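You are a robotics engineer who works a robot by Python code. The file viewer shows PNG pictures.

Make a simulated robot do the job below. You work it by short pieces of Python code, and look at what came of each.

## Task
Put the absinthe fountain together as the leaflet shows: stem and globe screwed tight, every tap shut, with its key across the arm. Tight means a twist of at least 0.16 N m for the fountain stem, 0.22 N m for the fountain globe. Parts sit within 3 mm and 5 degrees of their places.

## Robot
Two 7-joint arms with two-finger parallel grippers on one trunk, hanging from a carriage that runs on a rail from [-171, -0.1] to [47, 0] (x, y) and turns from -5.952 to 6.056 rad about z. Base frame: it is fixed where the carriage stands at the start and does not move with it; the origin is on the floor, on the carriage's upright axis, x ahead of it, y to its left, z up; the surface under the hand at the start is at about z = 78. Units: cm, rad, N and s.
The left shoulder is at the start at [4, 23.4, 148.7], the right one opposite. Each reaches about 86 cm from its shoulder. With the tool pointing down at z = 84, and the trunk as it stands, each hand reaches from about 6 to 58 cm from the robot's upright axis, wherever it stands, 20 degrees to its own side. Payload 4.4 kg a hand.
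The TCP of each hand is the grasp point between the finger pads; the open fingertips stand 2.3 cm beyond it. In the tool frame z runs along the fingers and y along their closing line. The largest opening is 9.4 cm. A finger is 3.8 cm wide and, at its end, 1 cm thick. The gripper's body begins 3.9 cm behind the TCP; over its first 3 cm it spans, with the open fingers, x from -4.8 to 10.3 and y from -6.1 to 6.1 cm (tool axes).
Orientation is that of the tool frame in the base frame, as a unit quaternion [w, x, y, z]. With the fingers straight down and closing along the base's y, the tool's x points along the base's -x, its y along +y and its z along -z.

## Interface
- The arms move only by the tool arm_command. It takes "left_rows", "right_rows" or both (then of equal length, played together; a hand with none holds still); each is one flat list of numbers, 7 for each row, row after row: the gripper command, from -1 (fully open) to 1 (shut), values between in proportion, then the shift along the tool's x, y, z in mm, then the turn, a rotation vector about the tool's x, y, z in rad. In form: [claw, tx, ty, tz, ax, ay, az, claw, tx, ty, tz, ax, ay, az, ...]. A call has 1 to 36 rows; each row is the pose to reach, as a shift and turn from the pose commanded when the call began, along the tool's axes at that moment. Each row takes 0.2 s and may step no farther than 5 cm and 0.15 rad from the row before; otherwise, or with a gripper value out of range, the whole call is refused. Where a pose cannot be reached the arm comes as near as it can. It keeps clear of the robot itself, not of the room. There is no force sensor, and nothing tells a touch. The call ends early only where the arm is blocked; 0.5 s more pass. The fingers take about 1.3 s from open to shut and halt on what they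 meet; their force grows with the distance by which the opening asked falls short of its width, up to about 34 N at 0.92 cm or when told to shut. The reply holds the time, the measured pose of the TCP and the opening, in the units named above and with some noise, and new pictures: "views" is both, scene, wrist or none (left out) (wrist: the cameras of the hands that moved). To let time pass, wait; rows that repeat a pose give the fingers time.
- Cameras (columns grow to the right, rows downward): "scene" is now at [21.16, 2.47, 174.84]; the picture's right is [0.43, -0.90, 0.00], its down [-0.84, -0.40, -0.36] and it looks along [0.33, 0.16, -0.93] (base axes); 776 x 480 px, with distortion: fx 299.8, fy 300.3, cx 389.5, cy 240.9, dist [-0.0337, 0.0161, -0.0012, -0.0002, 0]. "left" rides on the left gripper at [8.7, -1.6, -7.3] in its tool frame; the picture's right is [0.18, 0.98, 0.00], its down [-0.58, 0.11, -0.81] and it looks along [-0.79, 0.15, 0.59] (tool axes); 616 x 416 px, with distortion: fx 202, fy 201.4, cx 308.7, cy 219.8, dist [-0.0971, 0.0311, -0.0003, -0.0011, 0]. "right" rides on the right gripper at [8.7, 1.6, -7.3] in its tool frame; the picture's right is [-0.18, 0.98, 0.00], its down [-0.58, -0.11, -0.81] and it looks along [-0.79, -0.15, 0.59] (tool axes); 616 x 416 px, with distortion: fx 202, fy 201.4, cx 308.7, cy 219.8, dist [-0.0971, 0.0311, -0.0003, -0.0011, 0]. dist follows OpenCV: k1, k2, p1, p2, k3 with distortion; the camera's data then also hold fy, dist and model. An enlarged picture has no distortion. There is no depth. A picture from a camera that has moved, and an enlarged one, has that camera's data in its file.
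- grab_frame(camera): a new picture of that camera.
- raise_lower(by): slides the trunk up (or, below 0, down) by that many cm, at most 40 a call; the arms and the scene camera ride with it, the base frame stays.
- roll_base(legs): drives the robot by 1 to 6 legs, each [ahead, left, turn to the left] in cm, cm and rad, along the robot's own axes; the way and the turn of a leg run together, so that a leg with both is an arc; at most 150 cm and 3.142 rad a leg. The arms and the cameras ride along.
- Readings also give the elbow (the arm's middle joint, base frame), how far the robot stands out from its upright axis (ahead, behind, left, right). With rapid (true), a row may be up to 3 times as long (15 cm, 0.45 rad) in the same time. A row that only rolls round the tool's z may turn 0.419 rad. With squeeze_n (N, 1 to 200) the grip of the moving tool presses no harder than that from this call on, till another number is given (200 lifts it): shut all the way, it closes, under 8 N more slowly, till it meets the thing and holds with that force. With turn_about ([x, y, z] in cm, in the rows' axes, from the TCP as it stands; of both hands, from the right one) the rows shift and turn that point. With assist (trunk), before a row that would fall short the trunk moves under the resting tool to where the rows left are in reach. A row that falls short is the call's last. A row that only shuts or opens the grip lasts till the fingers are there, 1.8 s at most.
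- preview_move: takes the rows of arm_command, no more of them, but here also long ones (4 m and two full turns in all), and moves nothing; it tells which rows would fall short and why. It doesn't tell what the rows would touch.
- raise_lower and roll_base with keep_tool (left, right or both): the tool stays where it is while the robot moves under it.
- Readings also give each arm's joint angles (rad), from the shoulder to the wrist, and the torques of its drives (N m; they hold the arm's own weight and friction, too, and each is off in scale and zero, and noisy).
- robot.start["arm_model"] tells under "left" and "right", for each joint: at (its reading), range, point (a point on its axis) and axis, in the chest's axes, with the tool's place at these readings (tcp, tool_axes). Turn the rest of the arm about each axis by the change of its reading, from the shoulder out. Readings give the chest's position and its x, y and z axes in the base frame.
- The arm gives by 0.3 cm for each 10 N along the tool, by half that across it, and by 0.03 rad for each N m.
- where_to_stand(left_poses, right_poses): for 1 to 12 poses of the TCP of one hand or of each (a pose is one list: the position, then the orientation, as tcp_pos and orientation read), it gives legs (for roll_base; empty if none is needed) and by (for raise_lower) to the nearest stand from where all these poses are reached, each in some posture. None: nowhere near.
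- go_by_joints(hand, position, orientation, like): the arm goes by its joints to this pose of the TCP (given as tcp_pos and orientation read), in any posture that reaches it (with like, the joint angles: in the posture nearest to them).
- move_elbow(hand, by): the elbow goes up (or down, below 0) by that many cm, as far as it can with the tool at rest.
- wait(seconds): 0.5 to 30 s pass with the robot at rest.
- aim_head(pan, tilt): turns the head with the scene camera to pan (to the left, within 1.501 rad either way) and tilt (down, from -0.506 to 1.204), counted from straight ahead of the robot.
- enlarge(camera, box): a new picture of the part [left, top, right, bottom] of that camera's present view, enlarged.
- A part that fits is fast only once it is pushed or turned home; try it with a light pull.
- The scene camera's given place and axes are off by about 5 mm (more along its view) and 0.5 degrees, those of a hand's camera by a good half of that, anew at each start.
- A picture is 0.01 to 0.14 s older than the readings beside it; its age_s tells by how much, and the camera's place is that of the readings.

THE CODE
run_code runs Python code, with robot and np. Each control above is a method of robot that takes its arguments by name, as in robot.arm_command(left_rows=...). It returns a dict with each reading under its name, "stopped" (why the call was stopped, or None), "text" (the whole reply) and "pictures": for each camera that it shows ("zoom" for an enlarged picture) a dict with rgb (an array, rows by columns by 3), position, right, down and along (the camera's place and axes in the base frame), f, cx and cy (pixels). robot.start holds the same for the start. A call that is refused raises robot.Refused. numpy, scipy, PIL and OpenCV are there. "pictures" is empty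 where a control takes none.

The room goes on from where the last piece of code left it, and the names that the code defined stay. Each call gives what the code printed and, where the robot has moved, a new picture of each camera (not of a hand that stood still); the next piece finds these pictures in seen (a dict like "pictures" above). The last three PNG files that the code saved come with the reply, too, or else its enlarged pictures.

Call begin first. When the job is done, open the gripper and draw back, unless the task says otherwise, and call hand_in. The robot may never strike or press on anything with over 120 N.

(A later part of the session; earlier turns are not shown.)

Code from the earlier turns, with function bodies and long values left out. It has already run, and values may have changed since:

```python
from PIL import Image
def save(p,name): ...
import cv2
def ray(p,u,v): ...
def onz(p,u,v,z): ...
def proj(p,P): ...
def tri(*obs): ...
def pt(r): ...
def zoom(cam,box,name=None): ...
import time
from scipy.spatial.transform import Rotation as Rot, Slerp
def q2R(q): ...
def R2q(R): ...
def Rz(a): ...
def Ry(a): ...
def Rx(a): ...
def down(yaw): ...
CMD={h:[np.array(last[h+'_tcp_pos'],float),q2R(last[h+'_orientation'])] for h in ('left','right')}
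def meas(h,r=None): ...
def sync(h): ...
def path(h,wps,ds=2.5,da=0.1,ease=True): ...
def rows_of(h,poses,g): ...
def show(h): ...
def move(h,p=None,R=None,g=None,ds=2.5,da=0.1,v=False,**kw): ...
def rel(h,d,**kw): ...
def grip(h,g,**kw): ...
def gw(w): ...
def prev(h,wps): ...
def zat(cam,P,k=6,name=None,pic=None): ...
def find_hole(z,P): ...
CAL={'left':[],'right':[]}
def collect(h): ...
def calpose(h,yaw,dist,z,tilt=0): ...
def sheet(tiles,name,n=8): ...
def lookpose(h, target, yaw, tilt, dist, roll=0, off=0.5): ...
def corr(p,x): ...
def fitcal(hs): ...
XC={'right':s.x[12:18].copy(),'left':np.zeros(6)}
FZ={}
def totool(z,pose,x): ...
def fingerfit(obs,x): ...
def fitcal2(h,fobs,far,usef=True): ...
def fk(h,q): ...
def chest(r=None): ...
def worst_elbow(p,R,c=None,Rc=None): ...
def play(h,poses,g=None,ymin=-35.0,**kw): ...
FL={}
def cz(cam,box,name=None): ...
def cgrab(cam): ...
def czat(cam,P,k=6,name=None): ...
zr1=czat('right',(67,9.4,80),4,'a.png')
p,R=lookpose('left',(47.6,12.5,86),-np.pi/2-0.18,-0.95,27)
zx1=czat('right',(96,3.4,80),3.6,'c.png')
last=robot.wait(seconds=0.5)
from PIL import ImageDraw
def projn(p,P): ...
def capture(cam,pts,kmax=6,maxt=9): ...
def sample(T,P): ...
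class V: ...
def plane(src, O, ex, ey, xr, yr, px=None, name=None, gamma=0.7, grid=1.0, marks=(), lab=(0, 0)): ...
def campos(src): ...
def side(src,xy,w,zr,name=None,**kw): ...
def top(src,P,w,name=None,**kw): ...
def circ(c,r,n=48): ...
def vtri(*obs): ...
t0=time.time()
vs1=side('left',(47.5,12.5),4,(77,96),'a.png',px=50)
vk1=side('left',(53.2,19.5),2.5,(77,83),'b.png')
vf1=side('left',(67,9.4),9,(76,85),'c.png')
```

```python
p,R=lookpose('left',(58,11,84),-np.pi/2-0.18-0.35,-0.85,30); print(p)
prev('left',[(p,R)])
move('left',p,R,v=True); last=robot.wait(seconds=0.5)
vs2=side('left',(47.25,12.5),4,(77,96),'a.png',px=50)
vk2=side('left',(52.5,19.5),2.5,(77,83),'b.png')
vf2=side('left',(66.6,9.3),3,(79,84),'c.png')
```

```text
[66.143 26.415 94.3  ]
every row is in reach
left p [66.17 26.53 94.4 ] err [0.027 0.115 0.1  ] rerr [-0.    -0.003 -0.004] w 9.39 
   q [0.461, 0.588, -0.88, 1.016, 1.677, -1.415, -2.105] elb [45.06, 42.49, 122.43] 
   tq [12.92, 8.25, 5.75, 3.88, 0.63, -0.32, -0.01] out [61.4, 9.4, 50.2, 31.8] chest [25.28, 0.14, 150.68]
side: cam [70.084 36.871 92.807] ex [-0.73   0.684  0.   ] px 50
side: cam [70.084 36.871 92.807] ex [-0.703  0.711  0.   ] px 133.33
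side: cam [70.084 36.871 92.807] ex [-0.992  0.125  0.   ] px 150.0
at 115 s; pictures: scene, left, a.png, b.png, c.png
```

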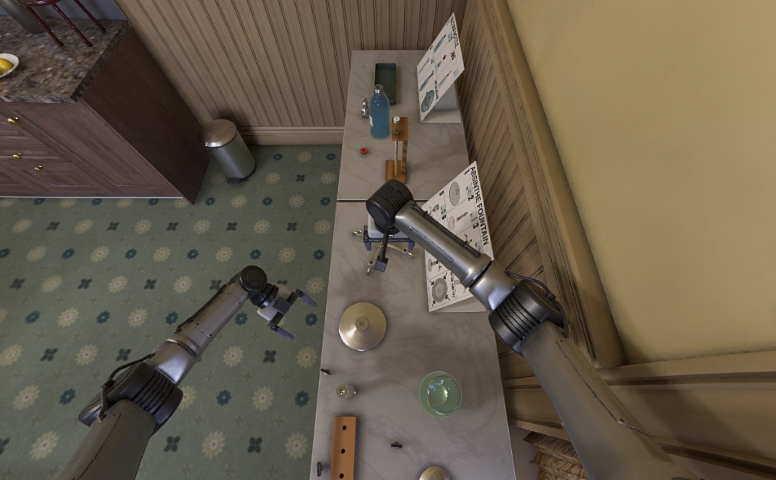

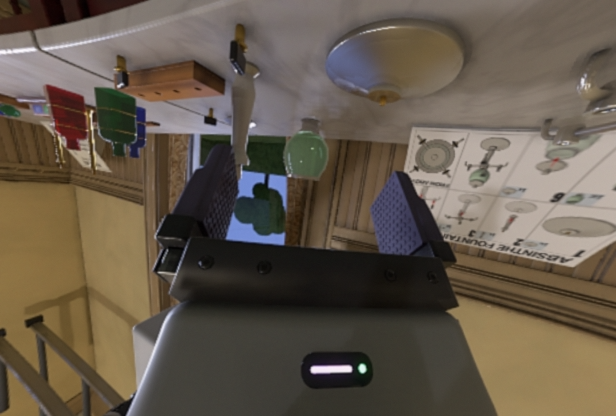

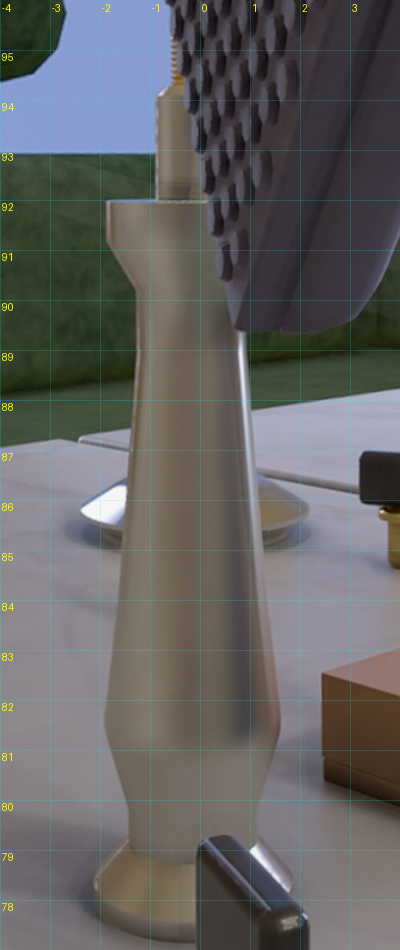

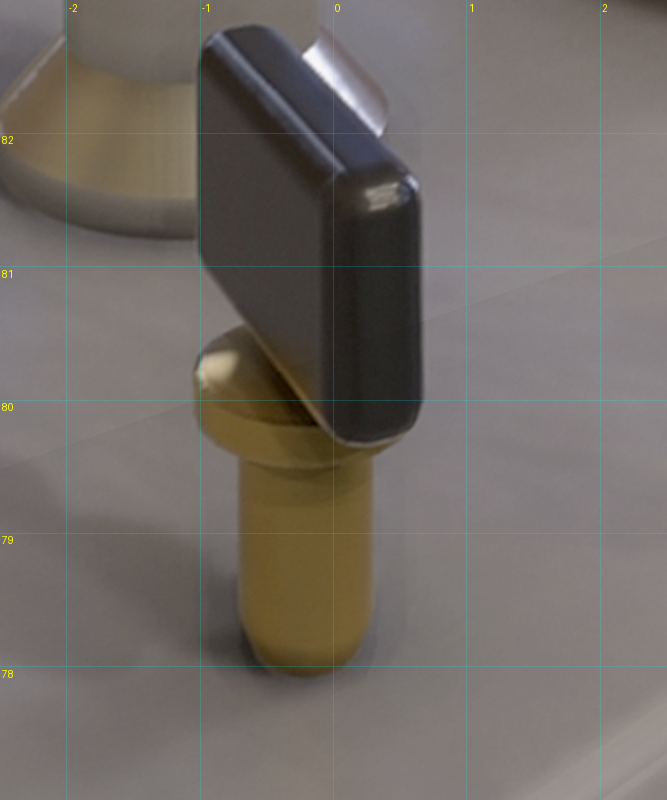

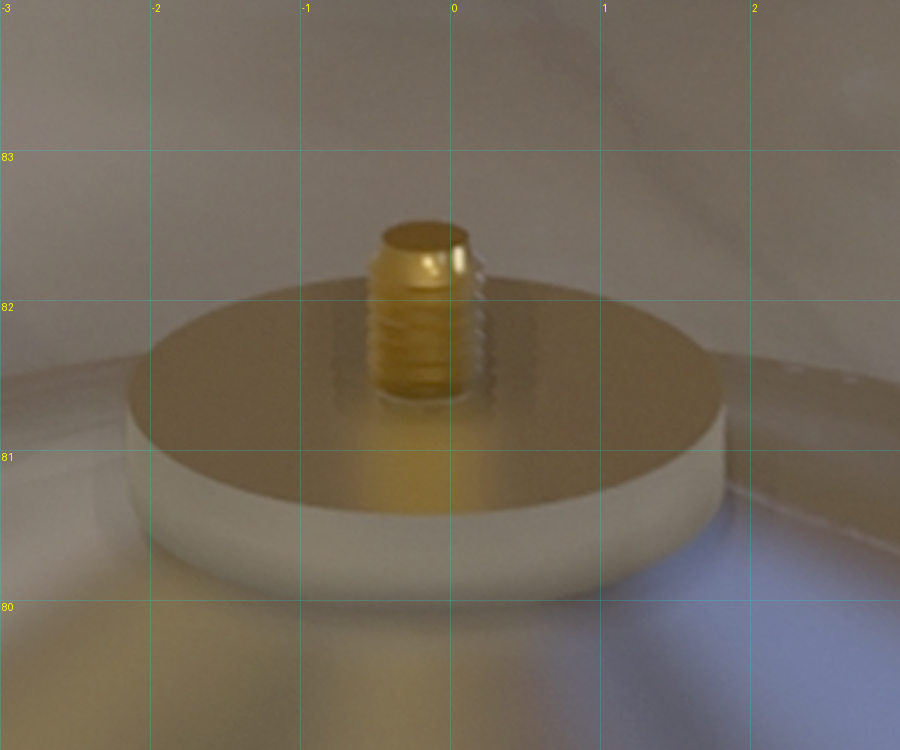

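```python
print('stem',vtri((vs1,213.5,725),(vs2,192.5,725)))
print('stud',vtri((vf1,471,135),(vf2,425,236)))
print('stud w/ right',vtri((vf1,471,135),(vf2,425,236))[0], onz(zr1,308,231,82.4))
print('key',vtri((vk1,438,405),(vk2,306,380)))
for z in (80.5,81,81.5): print(z,onz(zx1,304,243,z),[onz(zx1,u,v,z) for u,v in [(364,81),(156,212),(441,272),(263,357)]])
vx=side('left',(96,3.4),13,(77,86),'a.png')
vg=side('left',(47,-12.5),7,(77,94),'b.png')
```

```text
stem (array([47.2  , 12.229, 81.407]), [0.01, 0.01])
stud (array([66.734,  8.999, 82.282]), [0.04, 0.04])
stud w/ right [66.734  8.999 82.282] [66.778  8.916 82.4  ]
key (array([52.439, 19.177, 79.935]), [0.07, 0.07])
80.5 [97.255  3.337 80.5  ] [array([88.622,  7.081, 80.5  ]), array([93.609, -5.312, 80.5  ]), array([100.936,  12.014,  80.5  ]), array([105.94 ,  -0.334,  80.5  ])]
81 [96.938  3.32  81.   ] [array([88.417,  7.016, 81.   ]), array([93.339, -5.216, 81.   ]), array([100.571,  11.885,  81.   ]), array([105.509,  -0.303,  81.   ])]
81.5 [96.62   3.304 81.5  ] [array([88.211,  6.951, 81.5  ]), array([93.069, -5.12 , 81.5  ]), array([100.206,  11.756,  81.5  ]), array([105.079,  -0.271,  81.5  ])]
side: cam [70.084 36.871 92.807] ex [-0.791 -0.612  0.   ] px 34.62
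side: cam [70.084 36.871 92.807] ex [-0.906  0.424  0.   ] px 47.06
at 115 s; pictures: a.png, b.png
```

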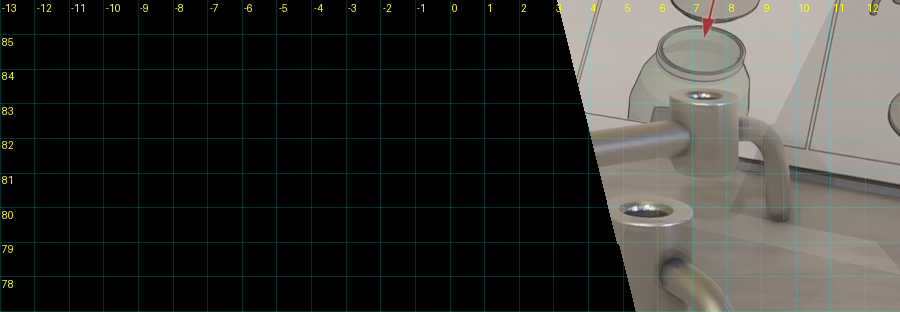

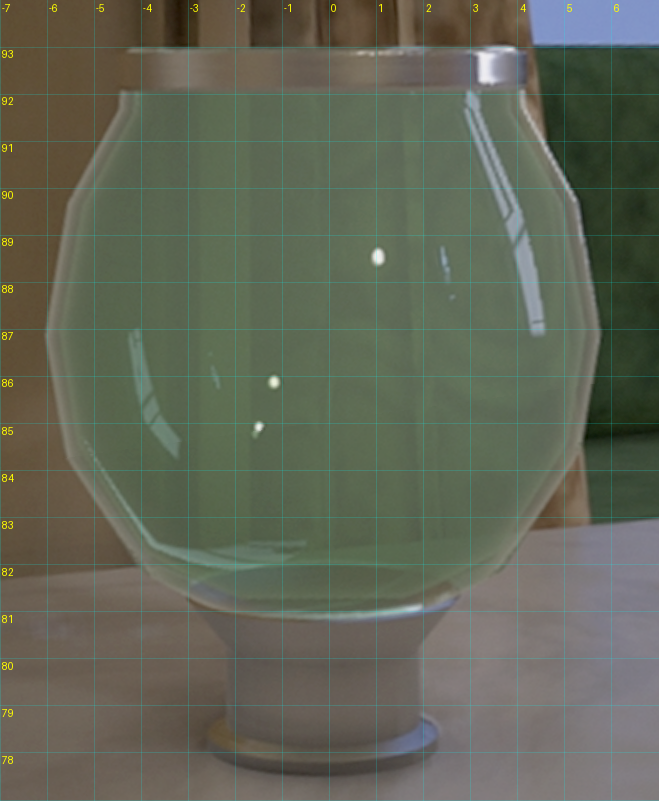

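```python
STEM=np.array([47.2,12.23]); FOOT=np.array([66.75,8.96])
prev('right',[((60,10,110),down(0.4)),((47.2,12.23,104),down(0.8)),((47.2,12.23,91.8),down(0.8))])
move('right',(60,10,110),down(0.4),g=gw(6)); move('right',(47.2,12.23,101),down(0.8),v=True); last=robot.wait(seconds=0.5)
v=top('right',(47.2,12.23,92.0),3,'a.png',marks=[circ((47.2,12.23,92),1.7),(47.2,12.23,95.3)])
```

```text
every row is in reach
right p [ 47.17  12.11 101.12] err [-0.03 -0.12  0.12] rerr [-0.003 -0.003 -0.001] w 5.99 
   q [0.489, 0.01, -1.564, 1.662, 0.489, -1.649, 0.81] elb [47.04, -20.4, 117.7] 
   tq [8.96, -8.67, 4.99, 8.58, -0.04, 0.18, -0.08] out [52.9, 9.4, 50.3, 29.3] chest [25.28, 0.14, 150.6]
top: cam [ 40.093   7.391 108.001] px 133.33
at 120 s; pictures: scene, right, a.png
```

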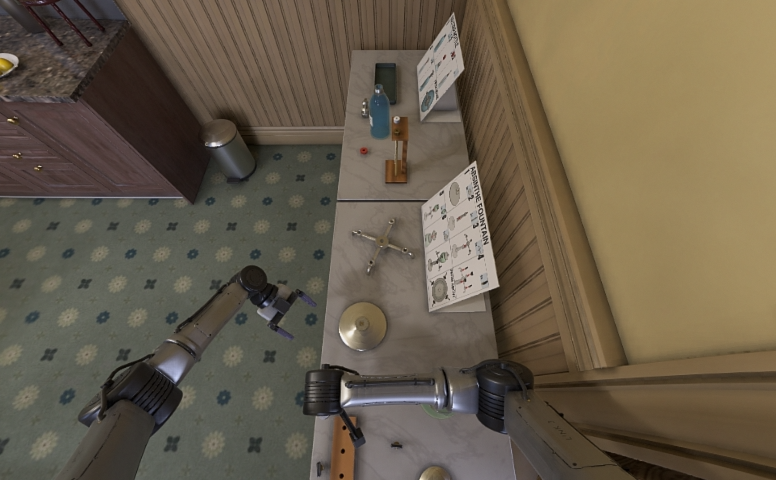

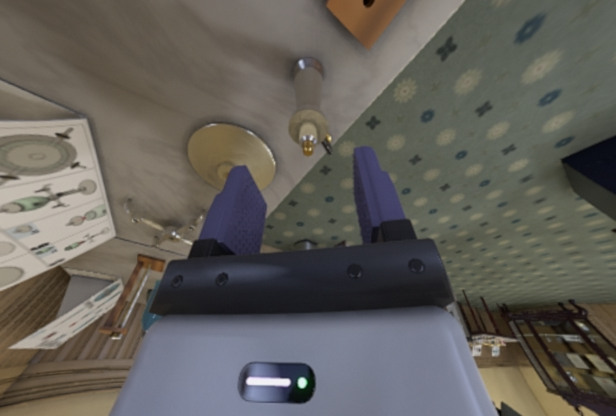

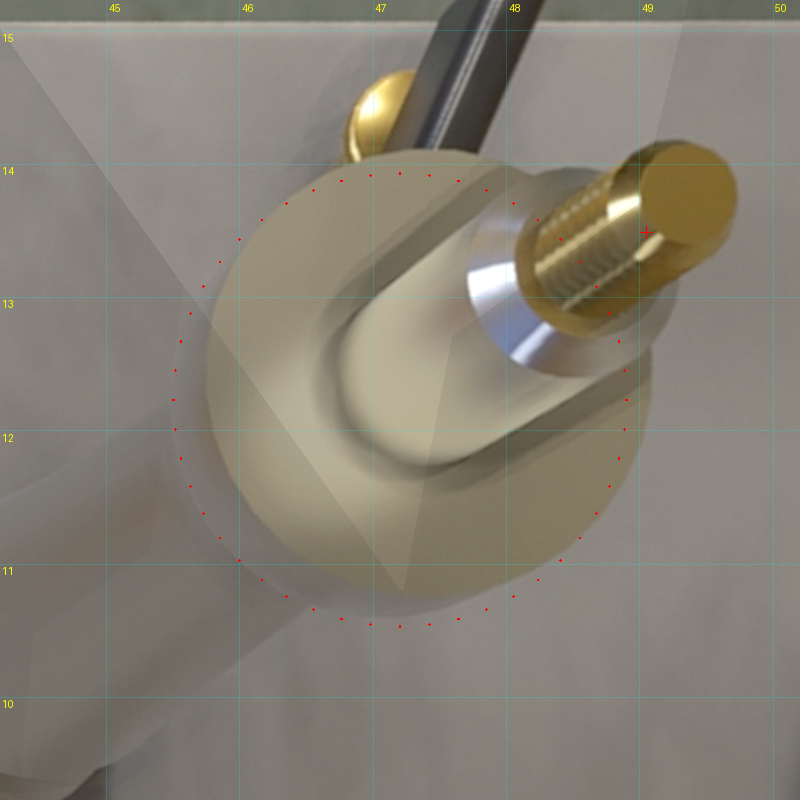

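```python
CT={}
for h,Z in (('right',FZ),('left',FL)):
    sg=1 if h=='right' else -1
    qs=[totool(z,pose,np.zeros(6)) for z,i,uv,pose in CAL[h]]
    q={k:np.mean([a[k] for a in qs],0) for k in ('position','right','down','along')}; print(h,q)
    q['position']=np.array([8.75,1.65*sg,-7.3]); CT[h]=corr(q,XC[h])
def intool(h,T):
    out=[]
    for z in T:
        q=dict(z); q.update({k:CT[h][k] for k in ('position','right','down','along')}); out.append(q)
    return out
def poses(h):
    c=cgrab(h); B=np.stack([c['right'],c['down'],c['along']],1); Bt=np.stack([CT[h][k] for k in ('right','down','along')],1)
    Rc_=B@Bt.T; pc=c['position']-Rc_@CT[h]['position']
    p,R,_,_=fk(h,last[h+'_joint angles']); c0,Rc=chest()
    return dict(cam=(pc,Rc_),read=meas(h),fk=(c0+Rc@p,Rc@R),cmd=tuple(CMD[h]))
def cmp(h):
    P=poses(h)
    for k,(p,R) in P.items(): print('  ',k,p,Rot.from_matrix(R@CMD[h][1].T).as_rotvec())
cmp('right'); cmp('left')
move('right',(47.35,12.36,91.8),ds=1.5,v=True); last=robot.wait(seconds=0.5); cmp('right')
def tview(h,c,w,name,marks=(),**kw):
    # plane z=const of the tool frame, seen by the hand's own camera
    p,R=poses(h)['cam']; c=np.array(c,float)
    T=capture(h,p+(R@circ(c,w*1.3).T).T,**kw)
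    return plane(intool(h,T),c,[0,-1,0],[-1,0,0],(-w,w),(-w,w),name=name,marks=marks,grid=0.5)
v=tview('right',(0,0,-0.2),2.5,'a.png',marks=[circ((0,0,-0.2),1.7),(0,0,-0.2),circ((0,0,13.5),2.0)])
vs=side('left',(47.3,12.3),5,(86,98),'b.png')
```

```text
right {'position': array([ 8.773,  1.68 , -7.282]), 'right': array([-0.185,  0.983,  0.001]), 'down': array([-0.581, -0.109, -0.806]), 'along': array([-0.792, -0.149,  0.591])}
left {'position': array([ 8.635, -1.628, -7.297]), 'right': array([ 0.184,  0.983, -0.   ]), 'down': array([-0.581,  0.109, -0.807]), 'along': array([-0.793,  0.149,  0.591])}
   cam [ 47.234  12.096 101.042] [-0.003 -0.003 -0.001]
   read [ 47.21  12.11 101.14] [-0.003 -0.003 -0.003]
   fk [ 47.332  12.257 101.042] [-0.002 -0.002 -0.002]
   cmd [ 47.2   12.23 101.  ] [0. 0. 0.]
   cam [66.078 26.391 94.498] [-0.001 -0.002 -0.002]
   read [66.15 26.56 94.4 ] [-0.001 -0.002  0.001]
   fk [66.167 26.434 94.381] [-0.002 -0.001 -0.002]
   cmd [66.143 26.415 94.3  ] [0. 0. 0.]
right p [47.38 12.26 91.75] err [ 0.03 -0.1  -0.05] rerr [-0.005 -0.004 -0.003] w 5.99 
   q [0.435, -0.028, -1.613, 1.356, 0.442, -1.389, 0.738] elb [44.87, -19.02, 116.66] 
   tq [8.26, -10.3, 4.35, 8.71, 0.02, 0.18, -0.14] out [52.9, 9.4, 50.3, 29.3] chest [25.27, 0.14, 150.66]
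   cam [47.509 12.214 91.892] [-0.004 -0.002 -0.003]
   read [47.53 12.31 91.9 ] [-0.003 -0.003 -0.003]
   fk [47.528 12.361 91.787] [-0.003 -0.003 -0.001]
   cmd [47.35 12.36 91.8 ] [0. 0. 0.]
side: cam [70.094 36.861 92.807] ex [-0.733  0.68   0.   ] px 66.67
at 123 s; pictures: scene, right, a.png, b.png
```

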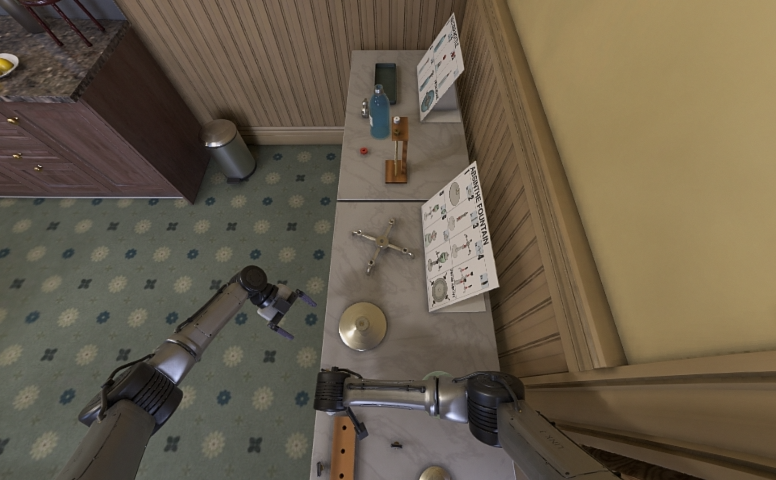

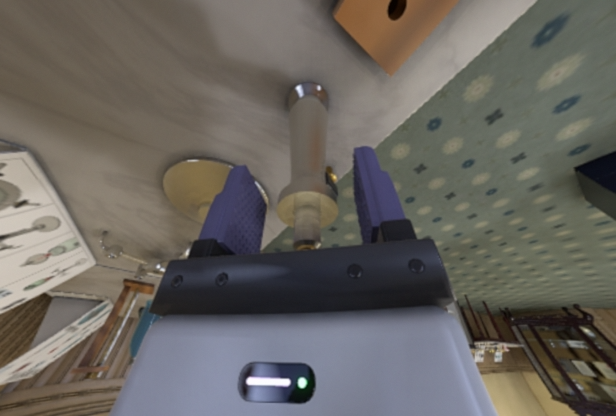

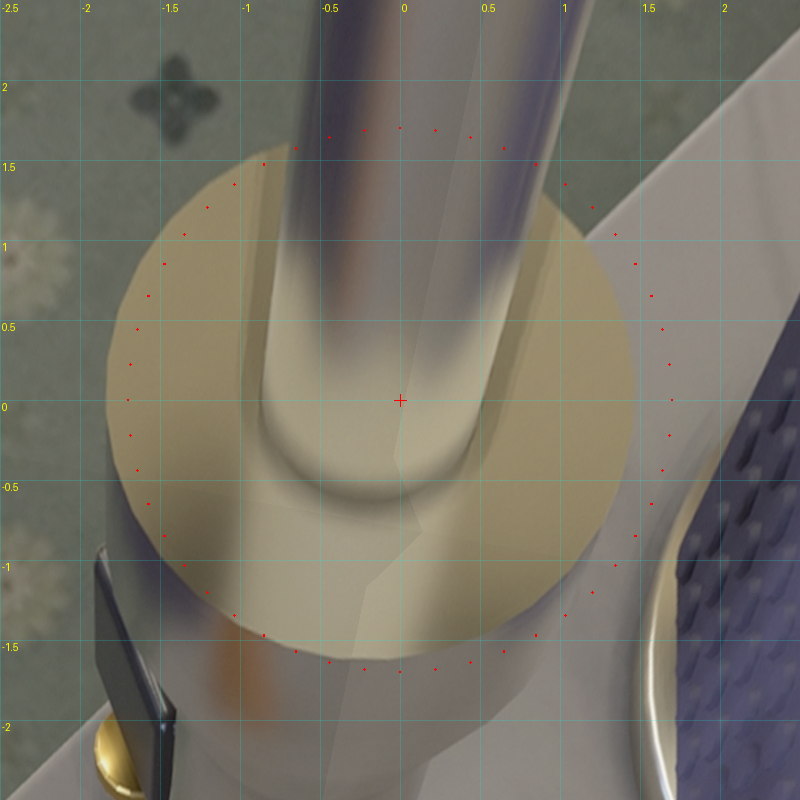

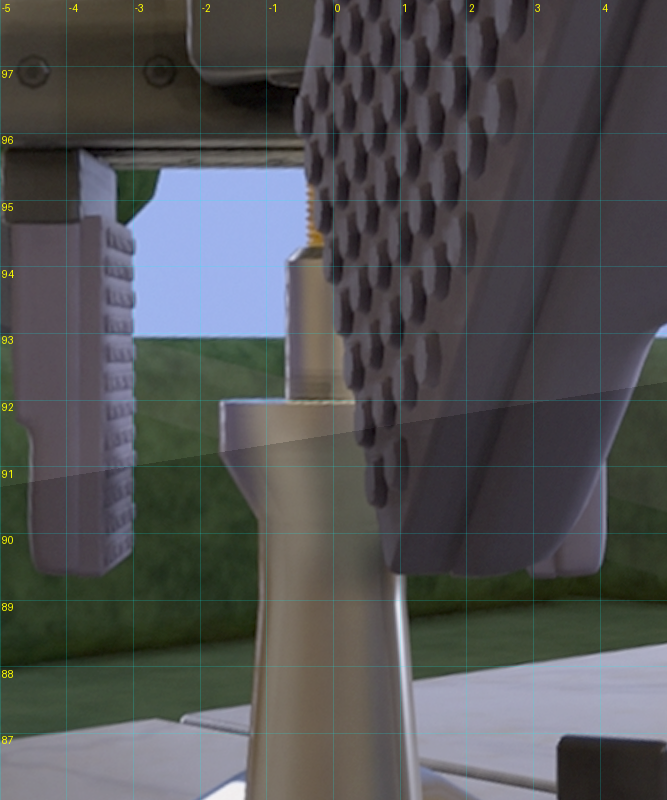

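```python
def trel(h,d,**kw): move(h,CMD[h][0]+CMD[h][1]@np.array(d,float),**kw)
trel('right',(-0.08,0.18,0))
grip('right',gw(4.0)); grip('right',1,squeeze_n=25); last=robot.wait(seconds=0.5); show('right')
v=tview('right',(0,0,-0.2),2.5,'a.png',marks=[circ((0,0,-0.2),1.7),(0,0,-0.2)])
rel('right',(0,0,2),ds=0.7); rel('right',(0,0,7)); last=robot.wait(seconds=0.5); show('right')
```

```text
right p [47.37 12.36 91.91] err [ 0.093 -0.183  0.11 ] rerr [-0.004 -0.006 -0.003] w 3.37 
   q [0.433, -0.031, -1.613, 1.353, 0.44, -1.388, 0.738] elb [45.03, -19.01, 116.8] 
   tq [8.8, -9.63, 4.66, 7.88, 0.02, 0.09, -0.11] out [52.9, 9.4, 50.3, 29.3] chest [25.28, 0.14, 150.66]
right p [ 47.22  12.46 100.62] err [-0.057 -0.083 -0.18 ] rerr [-0.003 -0.003 -0.003] w 3.37 
   q [0.492, 0.003, -1.567, 1.642, 0.49, -1.637, 0.81] elb [46.95, -20.13, 117.74] 
   tq [9.51, -10.7, 5.43, 9.01, 0.03, 0.14, -0.1] out [52.9, 9.4, 50.3, 29.2] chest [25.13, -0.08, 150.57]
at 130 s; pictures: scene, right, a.png
```

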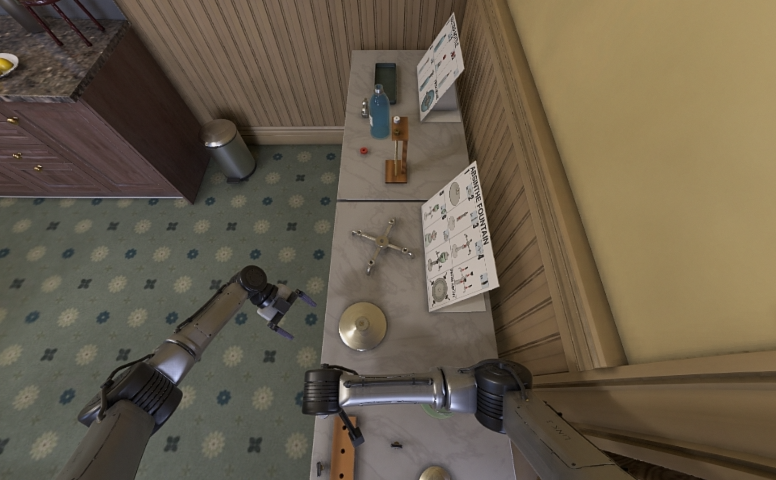

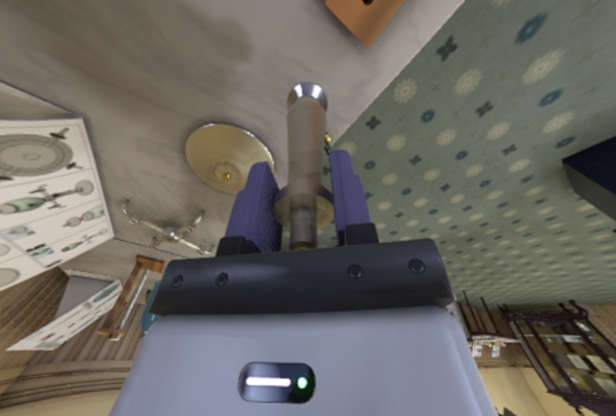

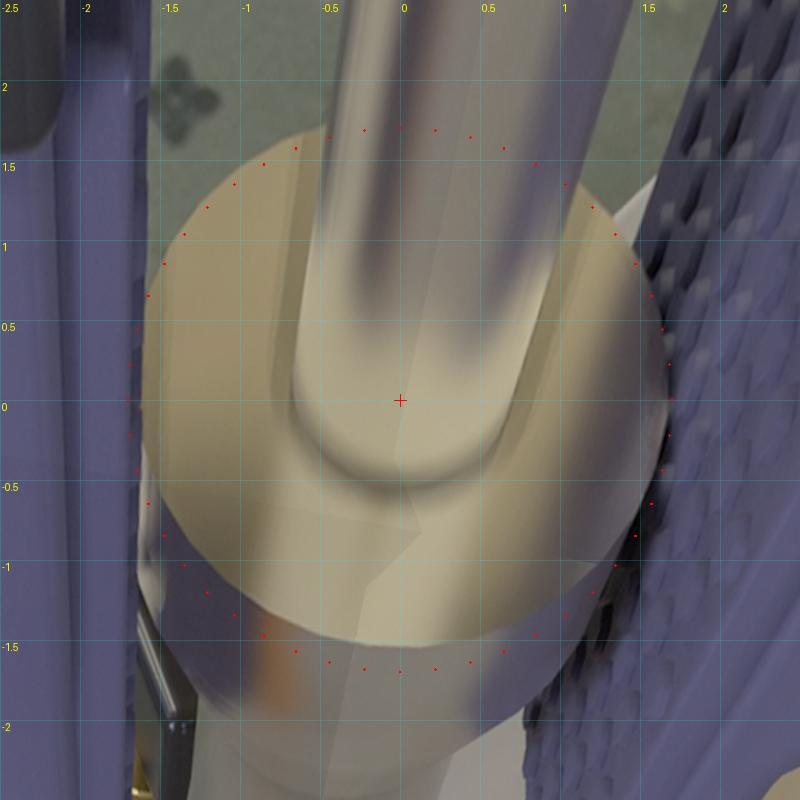

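```python
move('right',(FOOT[0],FOOT[1],101),down(0),ds=2); move('right',(FOOT[0],FOOT[1],97.6),ds=1.0); last=robot.wait(seconds=0.5); show('right'); cmp('right'); print(last['text'])
vs=side('left',FOOT,3,(80,87),'a.png')
vr=side('right',FOOT,3,(76,87),'b.png')
```

```text
right p [66.7   8.76 97.66] err [-0.05 -0.2   0.06] rerr [ 0.    -0.008  0.004] w 3.37 
   q [0.562, -0.038, -1.183, 1.197, 0.497, -1.475, 1.079] elb [49.91, -18.8, 119.57] 
   tq [16.37, -8.85, 5.64, 9.41, 0.04, 0.15, -0.19] out [52.8, 9.4, 50.3, 29.8] chest [25.12, -0.08, 150.54]
   cam [66.763  8.829 97.783] [ 0.002 -0.006  0.004]
   read [66.7   8.76 97.66] [ 0.    -0.008  0.004]
   fk [66.719  8.591 97.62 ] [-0.001 -0.007  0.002]
   cmd [66.75  8.96 97.6 ] [0. 0. 0.]
time: 134.5
left_tcp_pos: [66.13, 26.55, 94.39]
left_orientation: [0.206, 0.791, 0.453, -0.357]
left_gripper_width: 9.39
left_joint angles: [0.459, 0.592, -0.88, 1.021, 1.679, -1.415, -2.101]
left_joint torques: [13.44, 7.62, 5.7, 4.02, 0.62, -0.39, 0.01]
left_elbow: [45.18, 42.47, 122.4]
right_tcp_pos: [66.7, 8.76, 97.66]
right_orientation: [0.004, -0.002, 1.0, 0.0]
right_gripper_width: 3.37
right_joint angles: [0.562, -0.038, -1.183, 1.197, 0.497, -1.475, 1.079]
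right_joint torques: [16.37, -8.85, 5.64, 9.41, 0.04, 0.15, -0.19]
right_elbow: [49.91, -18.8, 119.57]
trunk travel left (down, up): [-64.4, 12.6]
robot x, y, heading: [25.28, 0.08, 0.005]
stands out: [52.8, 9.4, 50.3, 29.8]
chest position: [25.12, -0.08, 150.54]
chest axes: [[1.0, 0.0066, -0.0002], [-0.0066, 1.0, 0.0], [0.0002, 0.0, 1.0]]
head pan, tilt: [0.0, 1.098]
side: cam [70.064 36.861 92.797] ex [-0.993  0.118  0.   ] px 114.29
side: cam [ 58.355  10.59  104.695] ex [-0.191 -0.982  0.   ] px 72.73
at 134 s; pictures: scene, right, a.png, b.png
```

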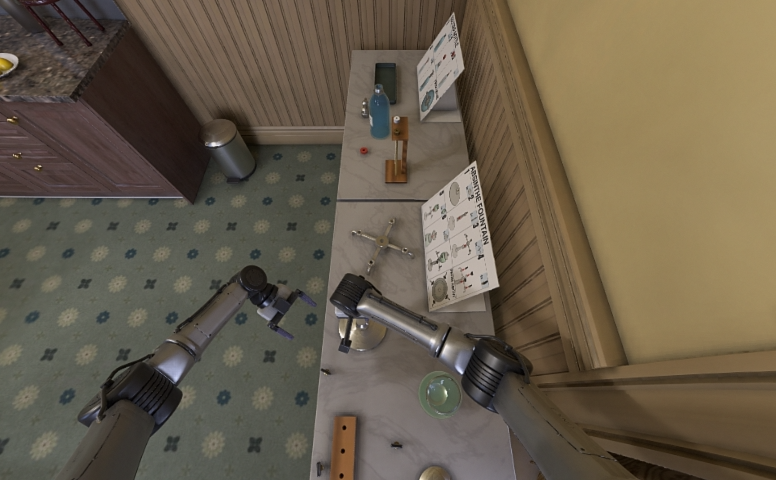

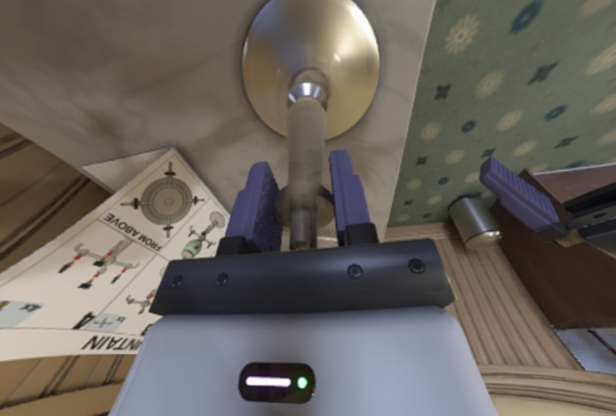

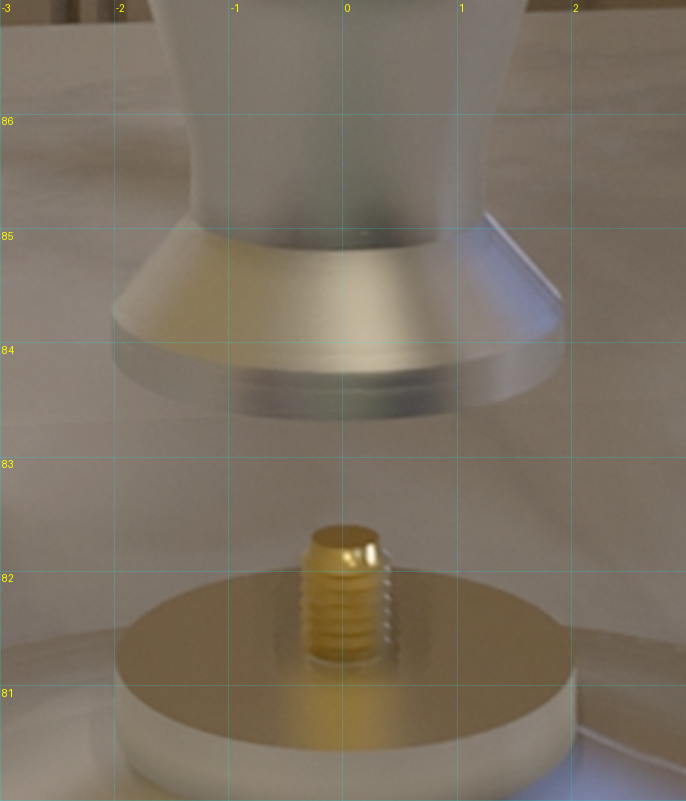

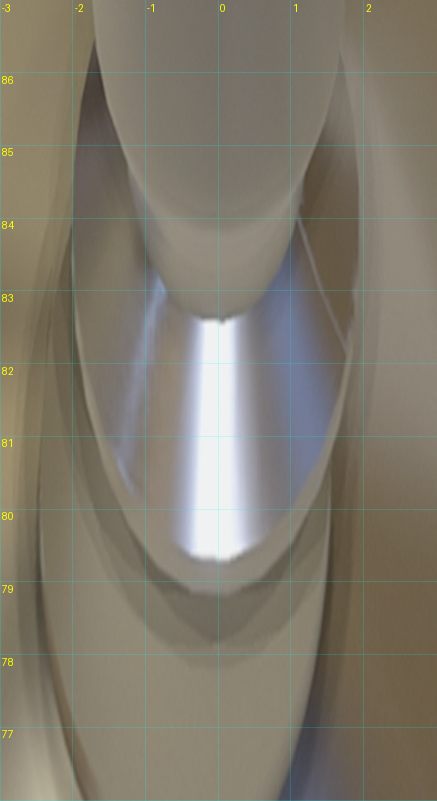

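```python
AX=FOOT+np.array([-0.01,0.43])
move('right',(*AX,97.6))
prev('right',[(None,down(a)) for a in (0.8,1.6,2.4,3.14,3.6,4.0)][:4])
prev('right',[(None,down(-a)) for a in (0.5,1,1.5,2,2.5)])
for a in (np.pi/2,np.pi):
    move('right',None,down(a),da=0.12); last=robot.wait(seconds=0.5); show('right'); cmp('right')
    vs=side('left',FOOT,3,(80,87),'c.png' if a<2 else 'a.png')
vr=side('right',AX,3,(76,87),'b.png'); print(last['text'])
```

```text
every row is in reach
right hand would fall short: row 5 (row 5: the arm would meet the robot's body; short by 0.0 cm and 0.367 rad; another posture of the arm reaches the last pose; with assist the robot looks for a place from which the rows are in reach)
right p [66.74  9.26 97.58] err [ 0.   -0.13 -0.02] rerr [ 0.001  0.001 -0.004] w 3.37 
   q [0.766, -0.009, -1.52, 1.173, 0.792, -1.326, -0.302] elb [55.54, -20.19, 123.48] 
   tq [17.77, -8.43, 7.17, 7.81, -0.01, 0.12, -0.08] out [52.8, 9.4, 50.3, 29.2] chest [25.12, -0.08, 150.57]
   cam [66.756  9.232 97.549] [-0.     0.    -0.004]
   read [66.74  9.26 97.58] [ 0.001  0.001 -0.004]
   fk [66.759  9.135 97.539] [ 0.001 -0.002 -0.001]
   cmd [66.74  9.39 97.6 ] [0. 0. 0.]
side: cam [70.064 36.861 92.797] ex [-0.993  0.118  0.   ] px 114.29
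right p [66.79  9.31 97.58] err [ 0.05 -0.08 -0.02] rerr [-0.002 -0.002 -0.002] w 3.37 
   q [0.927, -0.024, -1.791, 1.171, 1.009, -1.182, -1.749] elb [58.91, -19.51, 127.67] 
   tq [18.63, -6.82, 7.62, 5.61, 0.08, 0.19, -0.07] out [53.2, 9.4, 50.2, 29.4] chest [25.24, 0.05, 150.64]
   cam [66.661  9.202 97.608] [-0.003 -0.001 -0.002]
   read [66.79  9.31 97.58] [-0.002 -0.002 -0.002]
   fk [66.809  9.23  97.506] [-0.003 -0.002 -0.003]
   cmd [66.74  9.39 97.6 ] [0. 0. 0.]
side: cam [70.064 36.861 92.797] ex [-0.993  0.118  0.   ] px 114.29
side: cam [ 75.006   7.393 104.582] ex [0.235 0.972 0.   ] px 72.73
time: 143.1
left_tcp_pos: [66.13, 26.55, 94.39]
left_orientation: [0.206, 0.791, 0.453, -0.357]
left_gripper_width: 9.39
left_joint angles: [0.461, 0.59, -0.88, 1.016, 1.679, -1.414, -2.105]
left_joint torques: [13.3, 7.71, 5.66, 3.92, 0.63, -0.43, -0.02]
left_elbow: [44.9, 42.52, 122.67]
right_tcp_pos: [66.79, 9.31, 97.58]
right_orientation: [0.001, 1.0, -0.001, 0.001]
right_gripper_width: 3.37
right_joint angles: [0.927, -0.024, -1.791, 1.171, 1.009, -1.182, -1.749]
right_joint torques: [18.63, -6.82, 7.62, 5.61, 0.08, 0.19, -0.07]
right_elbow: [58.91, -19.51, 127.67]
trunk travel left (down, up): [-64.4, 12.6]
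robot x, y, heading: [25.28, 0.08, 0.005]
stands out: [53.2, 9.4, 50.2, 29.4]
chest position: [25.24, 0.05, 150.64]
chest axes: [[1.0, 0.0066, -0.0002], [-0.0066, 1.0, 0.0], [0.0002, 0.0, 1.0]]
head pan, tilt: [0.0, 1.098]
at 143 s; pictures: scene, right, c.png, a.png, b.png
```

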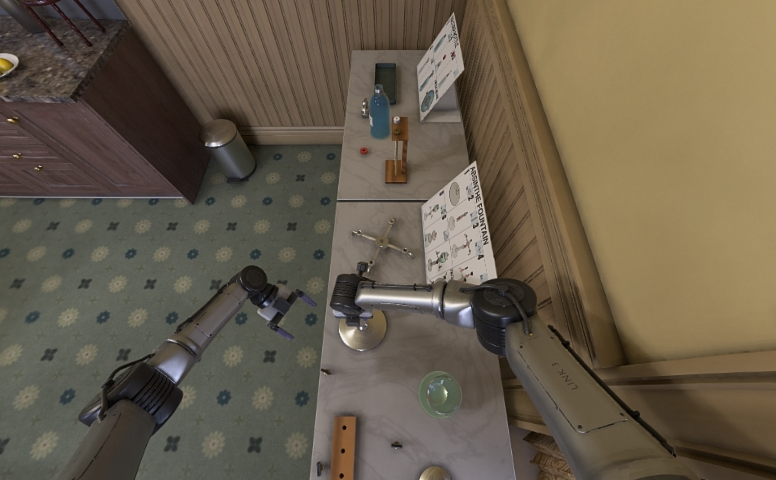

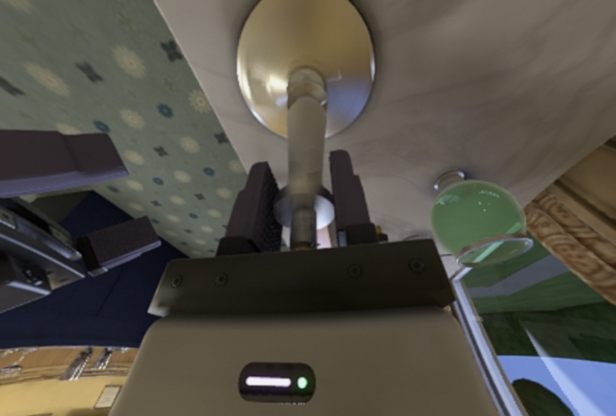

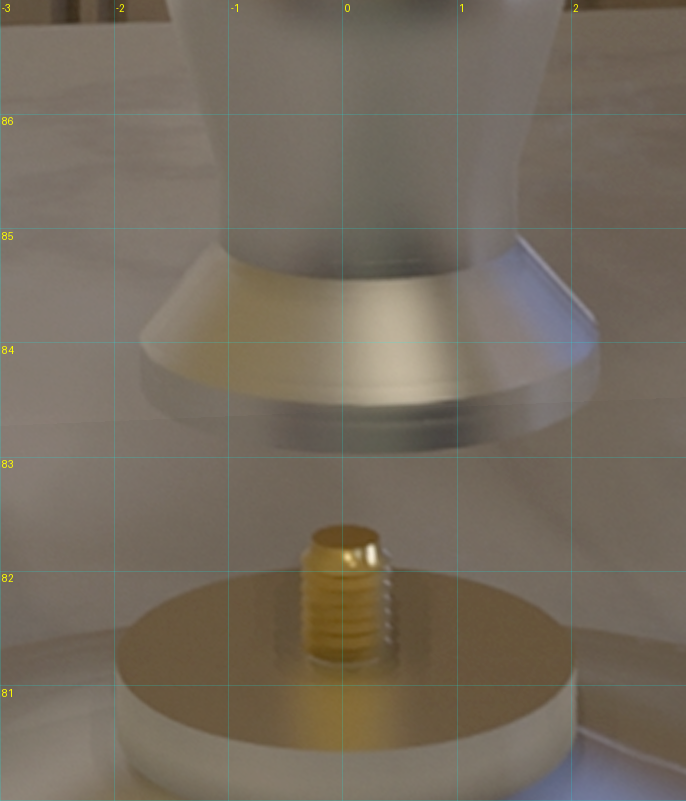

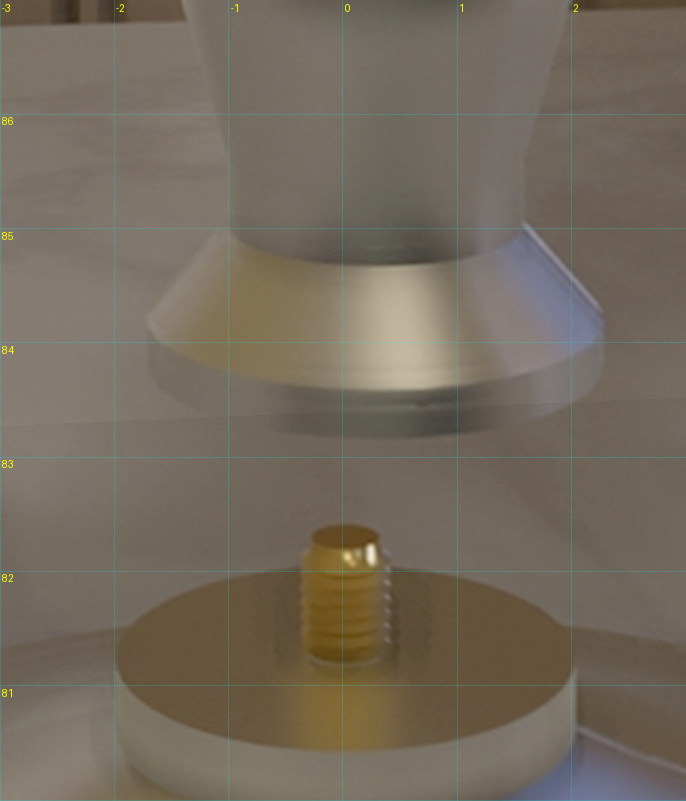

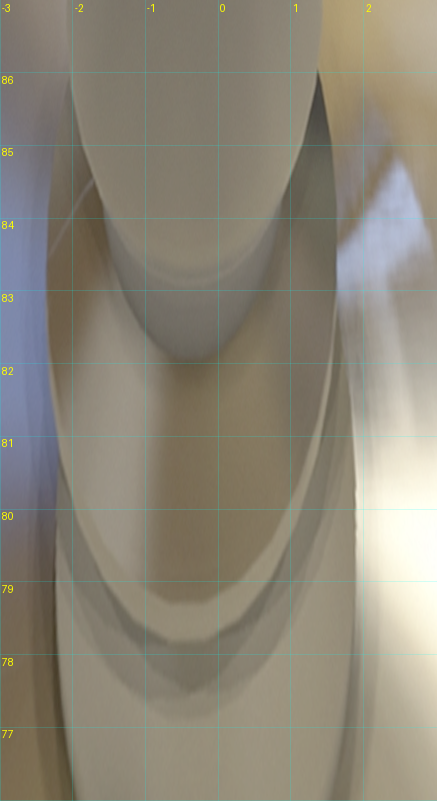

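```python
ECC=np.array([-0.14,0.05,0]); AX=np.array([66.88,9.46])
def axpose(yaw,z,ecc=None,ax=None):
    R=down(yaw); e=ECC if ecc is None else ecc; a=AX if ax is None else ax
    return np.array([a[0],a[1],z])-R@e,R
def wrench(h,tq,ref):
    p,R,pts,axs=fk(h,last[h+'_joint angles']); c0,Rc=chest()
    J=np.vstack([np.cross(axs,(p-pts)/100).T,axs.T]); d=np.array(tq)-np.array(ref)
    F=np.linalg.lstsq(J[:3,:4].T,-d[:4],rcond=None)[0]
    return Rc@F
move('right',*axpose(np.pi,96.4),ds=0.5); last=robot.wait(seconds=0.5); show('right'); TQ0=last['right_joint torques']
vs=side('left',FOOT,3,(80,85),'a.png')
vr=top('right',(*AX,81.25),3,'b.png',grid=0.5)
```

```text
right p [67.03  9.36 96.4 ] err [ 0.01 -0.15  0.  ] rerr [-0.002 -0.002 -0.002] w 3.37 
   q [0.909, -0.045, -1.792, 1.11, 1.011, -1.157, -1.78] elb [58.28, -18.48, 127.39] 
   tq [19.32, -7.12, 7.83, 5.77, 0.04, 0.1, -0.09] out [53.5, 9.4, 50.2, 29.4] chest [25.24, 0.05, 150.64]
side: cam [70.064 36.861 92.797] ex [-0.993  0.118  0.   ] px 150.0
top: cam [ 75.297   7.582 103.422] px 133.33
at 145 s; pictures: scene, right, a.png, b.png
```

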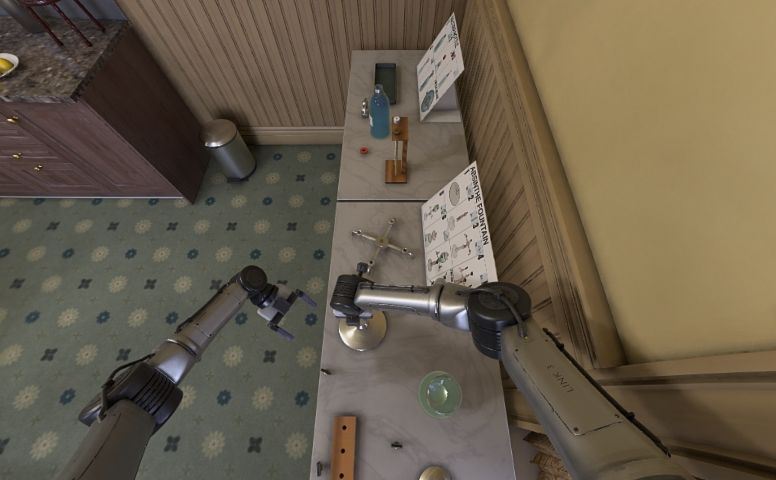

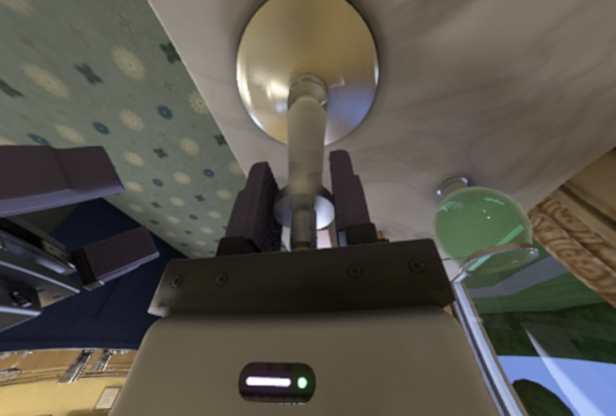

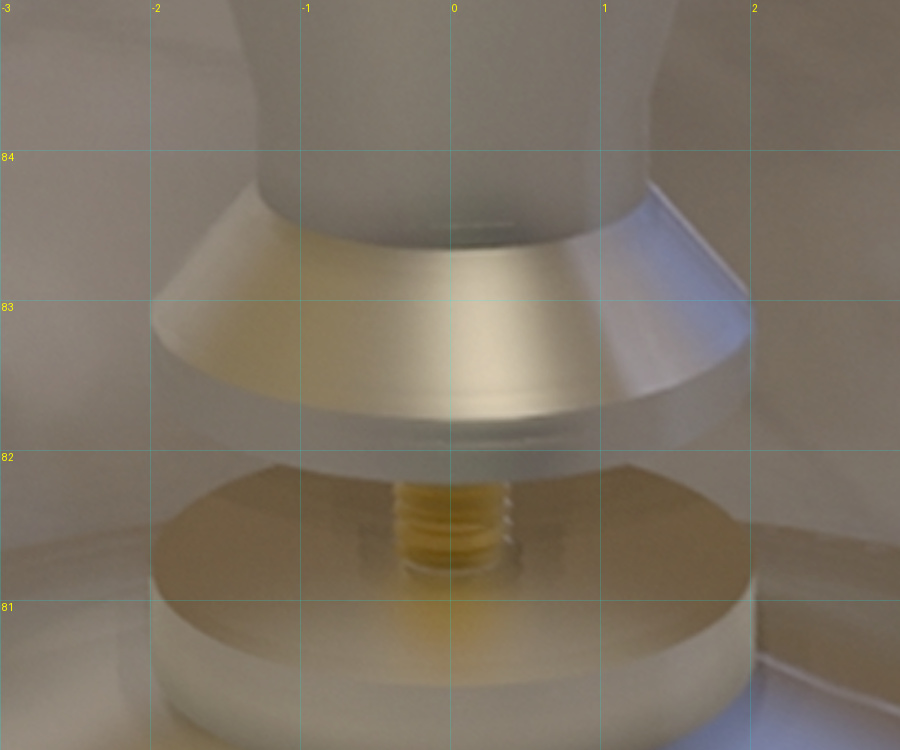

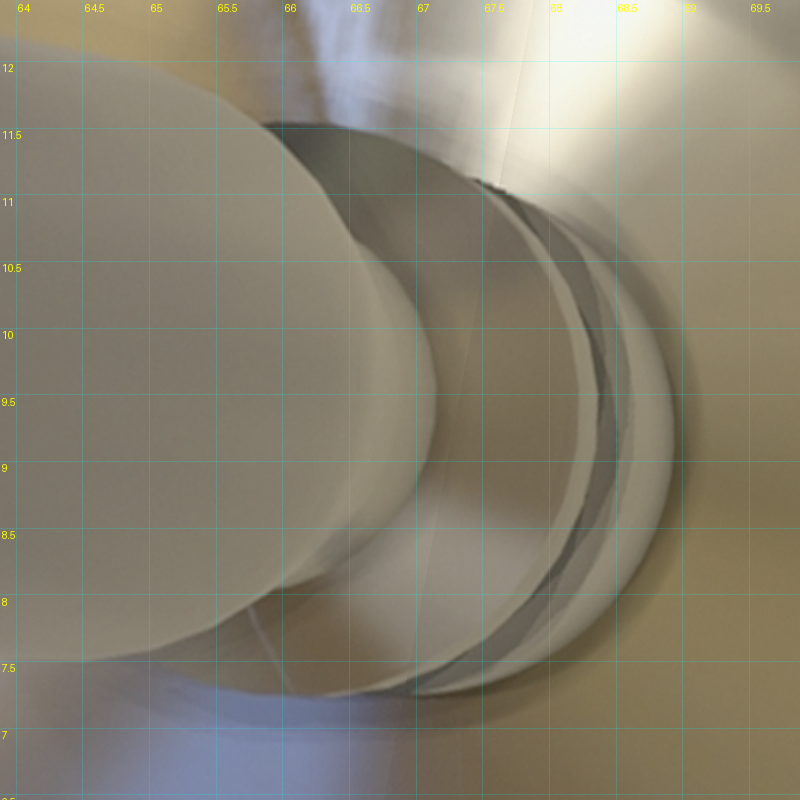

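```python
import io,contextlib
def quiet(f,*a,**k):
    with contextlib.redirect_stdout(io.StringIO()): return f(*a,**k)
def edges(v,u0,u1,n=5):
    g=v.raw[:,u0:u1].astype(float).mean((1,2)); d=np.gradient(cv2.GaussianBlur(g[:,None],(0,0),2)[:,0])
    idx=[i for i in range(2,len(d)-2) if abs(d[i])>=abs(d[i-1]) and abs(d[i])>abs(d[i+1])]
    idx=sorted(sorted(idx,key=lambda i:-abs(d[i]))[:n]); return [(round(v.yr[1]-i/v.px,2),round(d[i],1)) for i in idx]
tiles=[]
def look_stem():
    v=quiet(side,'left',FOOT,2.6,(79.8,84.2),px=60); tiles.append(np.array(v.img)); return v
for z in (96.1,95.85,95.6,95.4):
    move('right',*axpose(np.pi,z),ds=0.3); last=robot.wait(seconds=0.5); v=look_stem()
    F=wrench('right',last['right_joint torques'],TQ0)
    print(z,meas('right')[0],F,last['right_joint torques'],edges(v,150,175))
    if F[2]>7: break
sheet(tiles,'a.png',4)
```

```text
96.1 [67.09  9.26 96.06] [-1.016 -1.442  2.742] [18.82, -7.21, 7.68, 5.45, 0.02, 0.12, -0.09] [(83.02, np.float64(14.1)), (81.88, np.float64(-14.4)), (81.45, np.float64(-4.8)), (81.22, np.float64(6.2)), (80.43, np.float64(-3.0))]
95.85 [67.13  9.35 95.78] [-2.59  -3.082  5.041] [18.86, -7.41, 7.64, 5.09, 0.02, -0.02, -0.12] [(82.77, np.float64(13.4)), (81.63, np.float64(-13.0)), (81.15, np.float64(2.2)), (80.93, np.float64(2.6)), (80.43, np.float64(-3.1))]
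95.6 [67.04  9.12 95.58] [ 1.015 -1.474  0.324] [18.69, -8.29, 7.76, 6.39, 0.2, 0.11, -0.15] [(82.57, np.float64(-1.8)), (82.43, np.float64(11.8)), (81.28, np.float64(-11.2)), (80.58, np.float64(3.6)), (79.95, np.float64(-1.9))]
95.4 [67.04  9.13 95.57] [2.483 1.708 1.86 ] [17.24, -6.29, 6.63, 5.76, 0.02, 0.16, -0.15] [(82.57, np.float64(-1.5)), (82.43, np.float64(12.7)), (81.28, np.float64(-11.9)), (80.58, np.float64(3.8)), (79.95, np.float64(-2.1))]
at 149 s; pictures: scene, right, a.png
```

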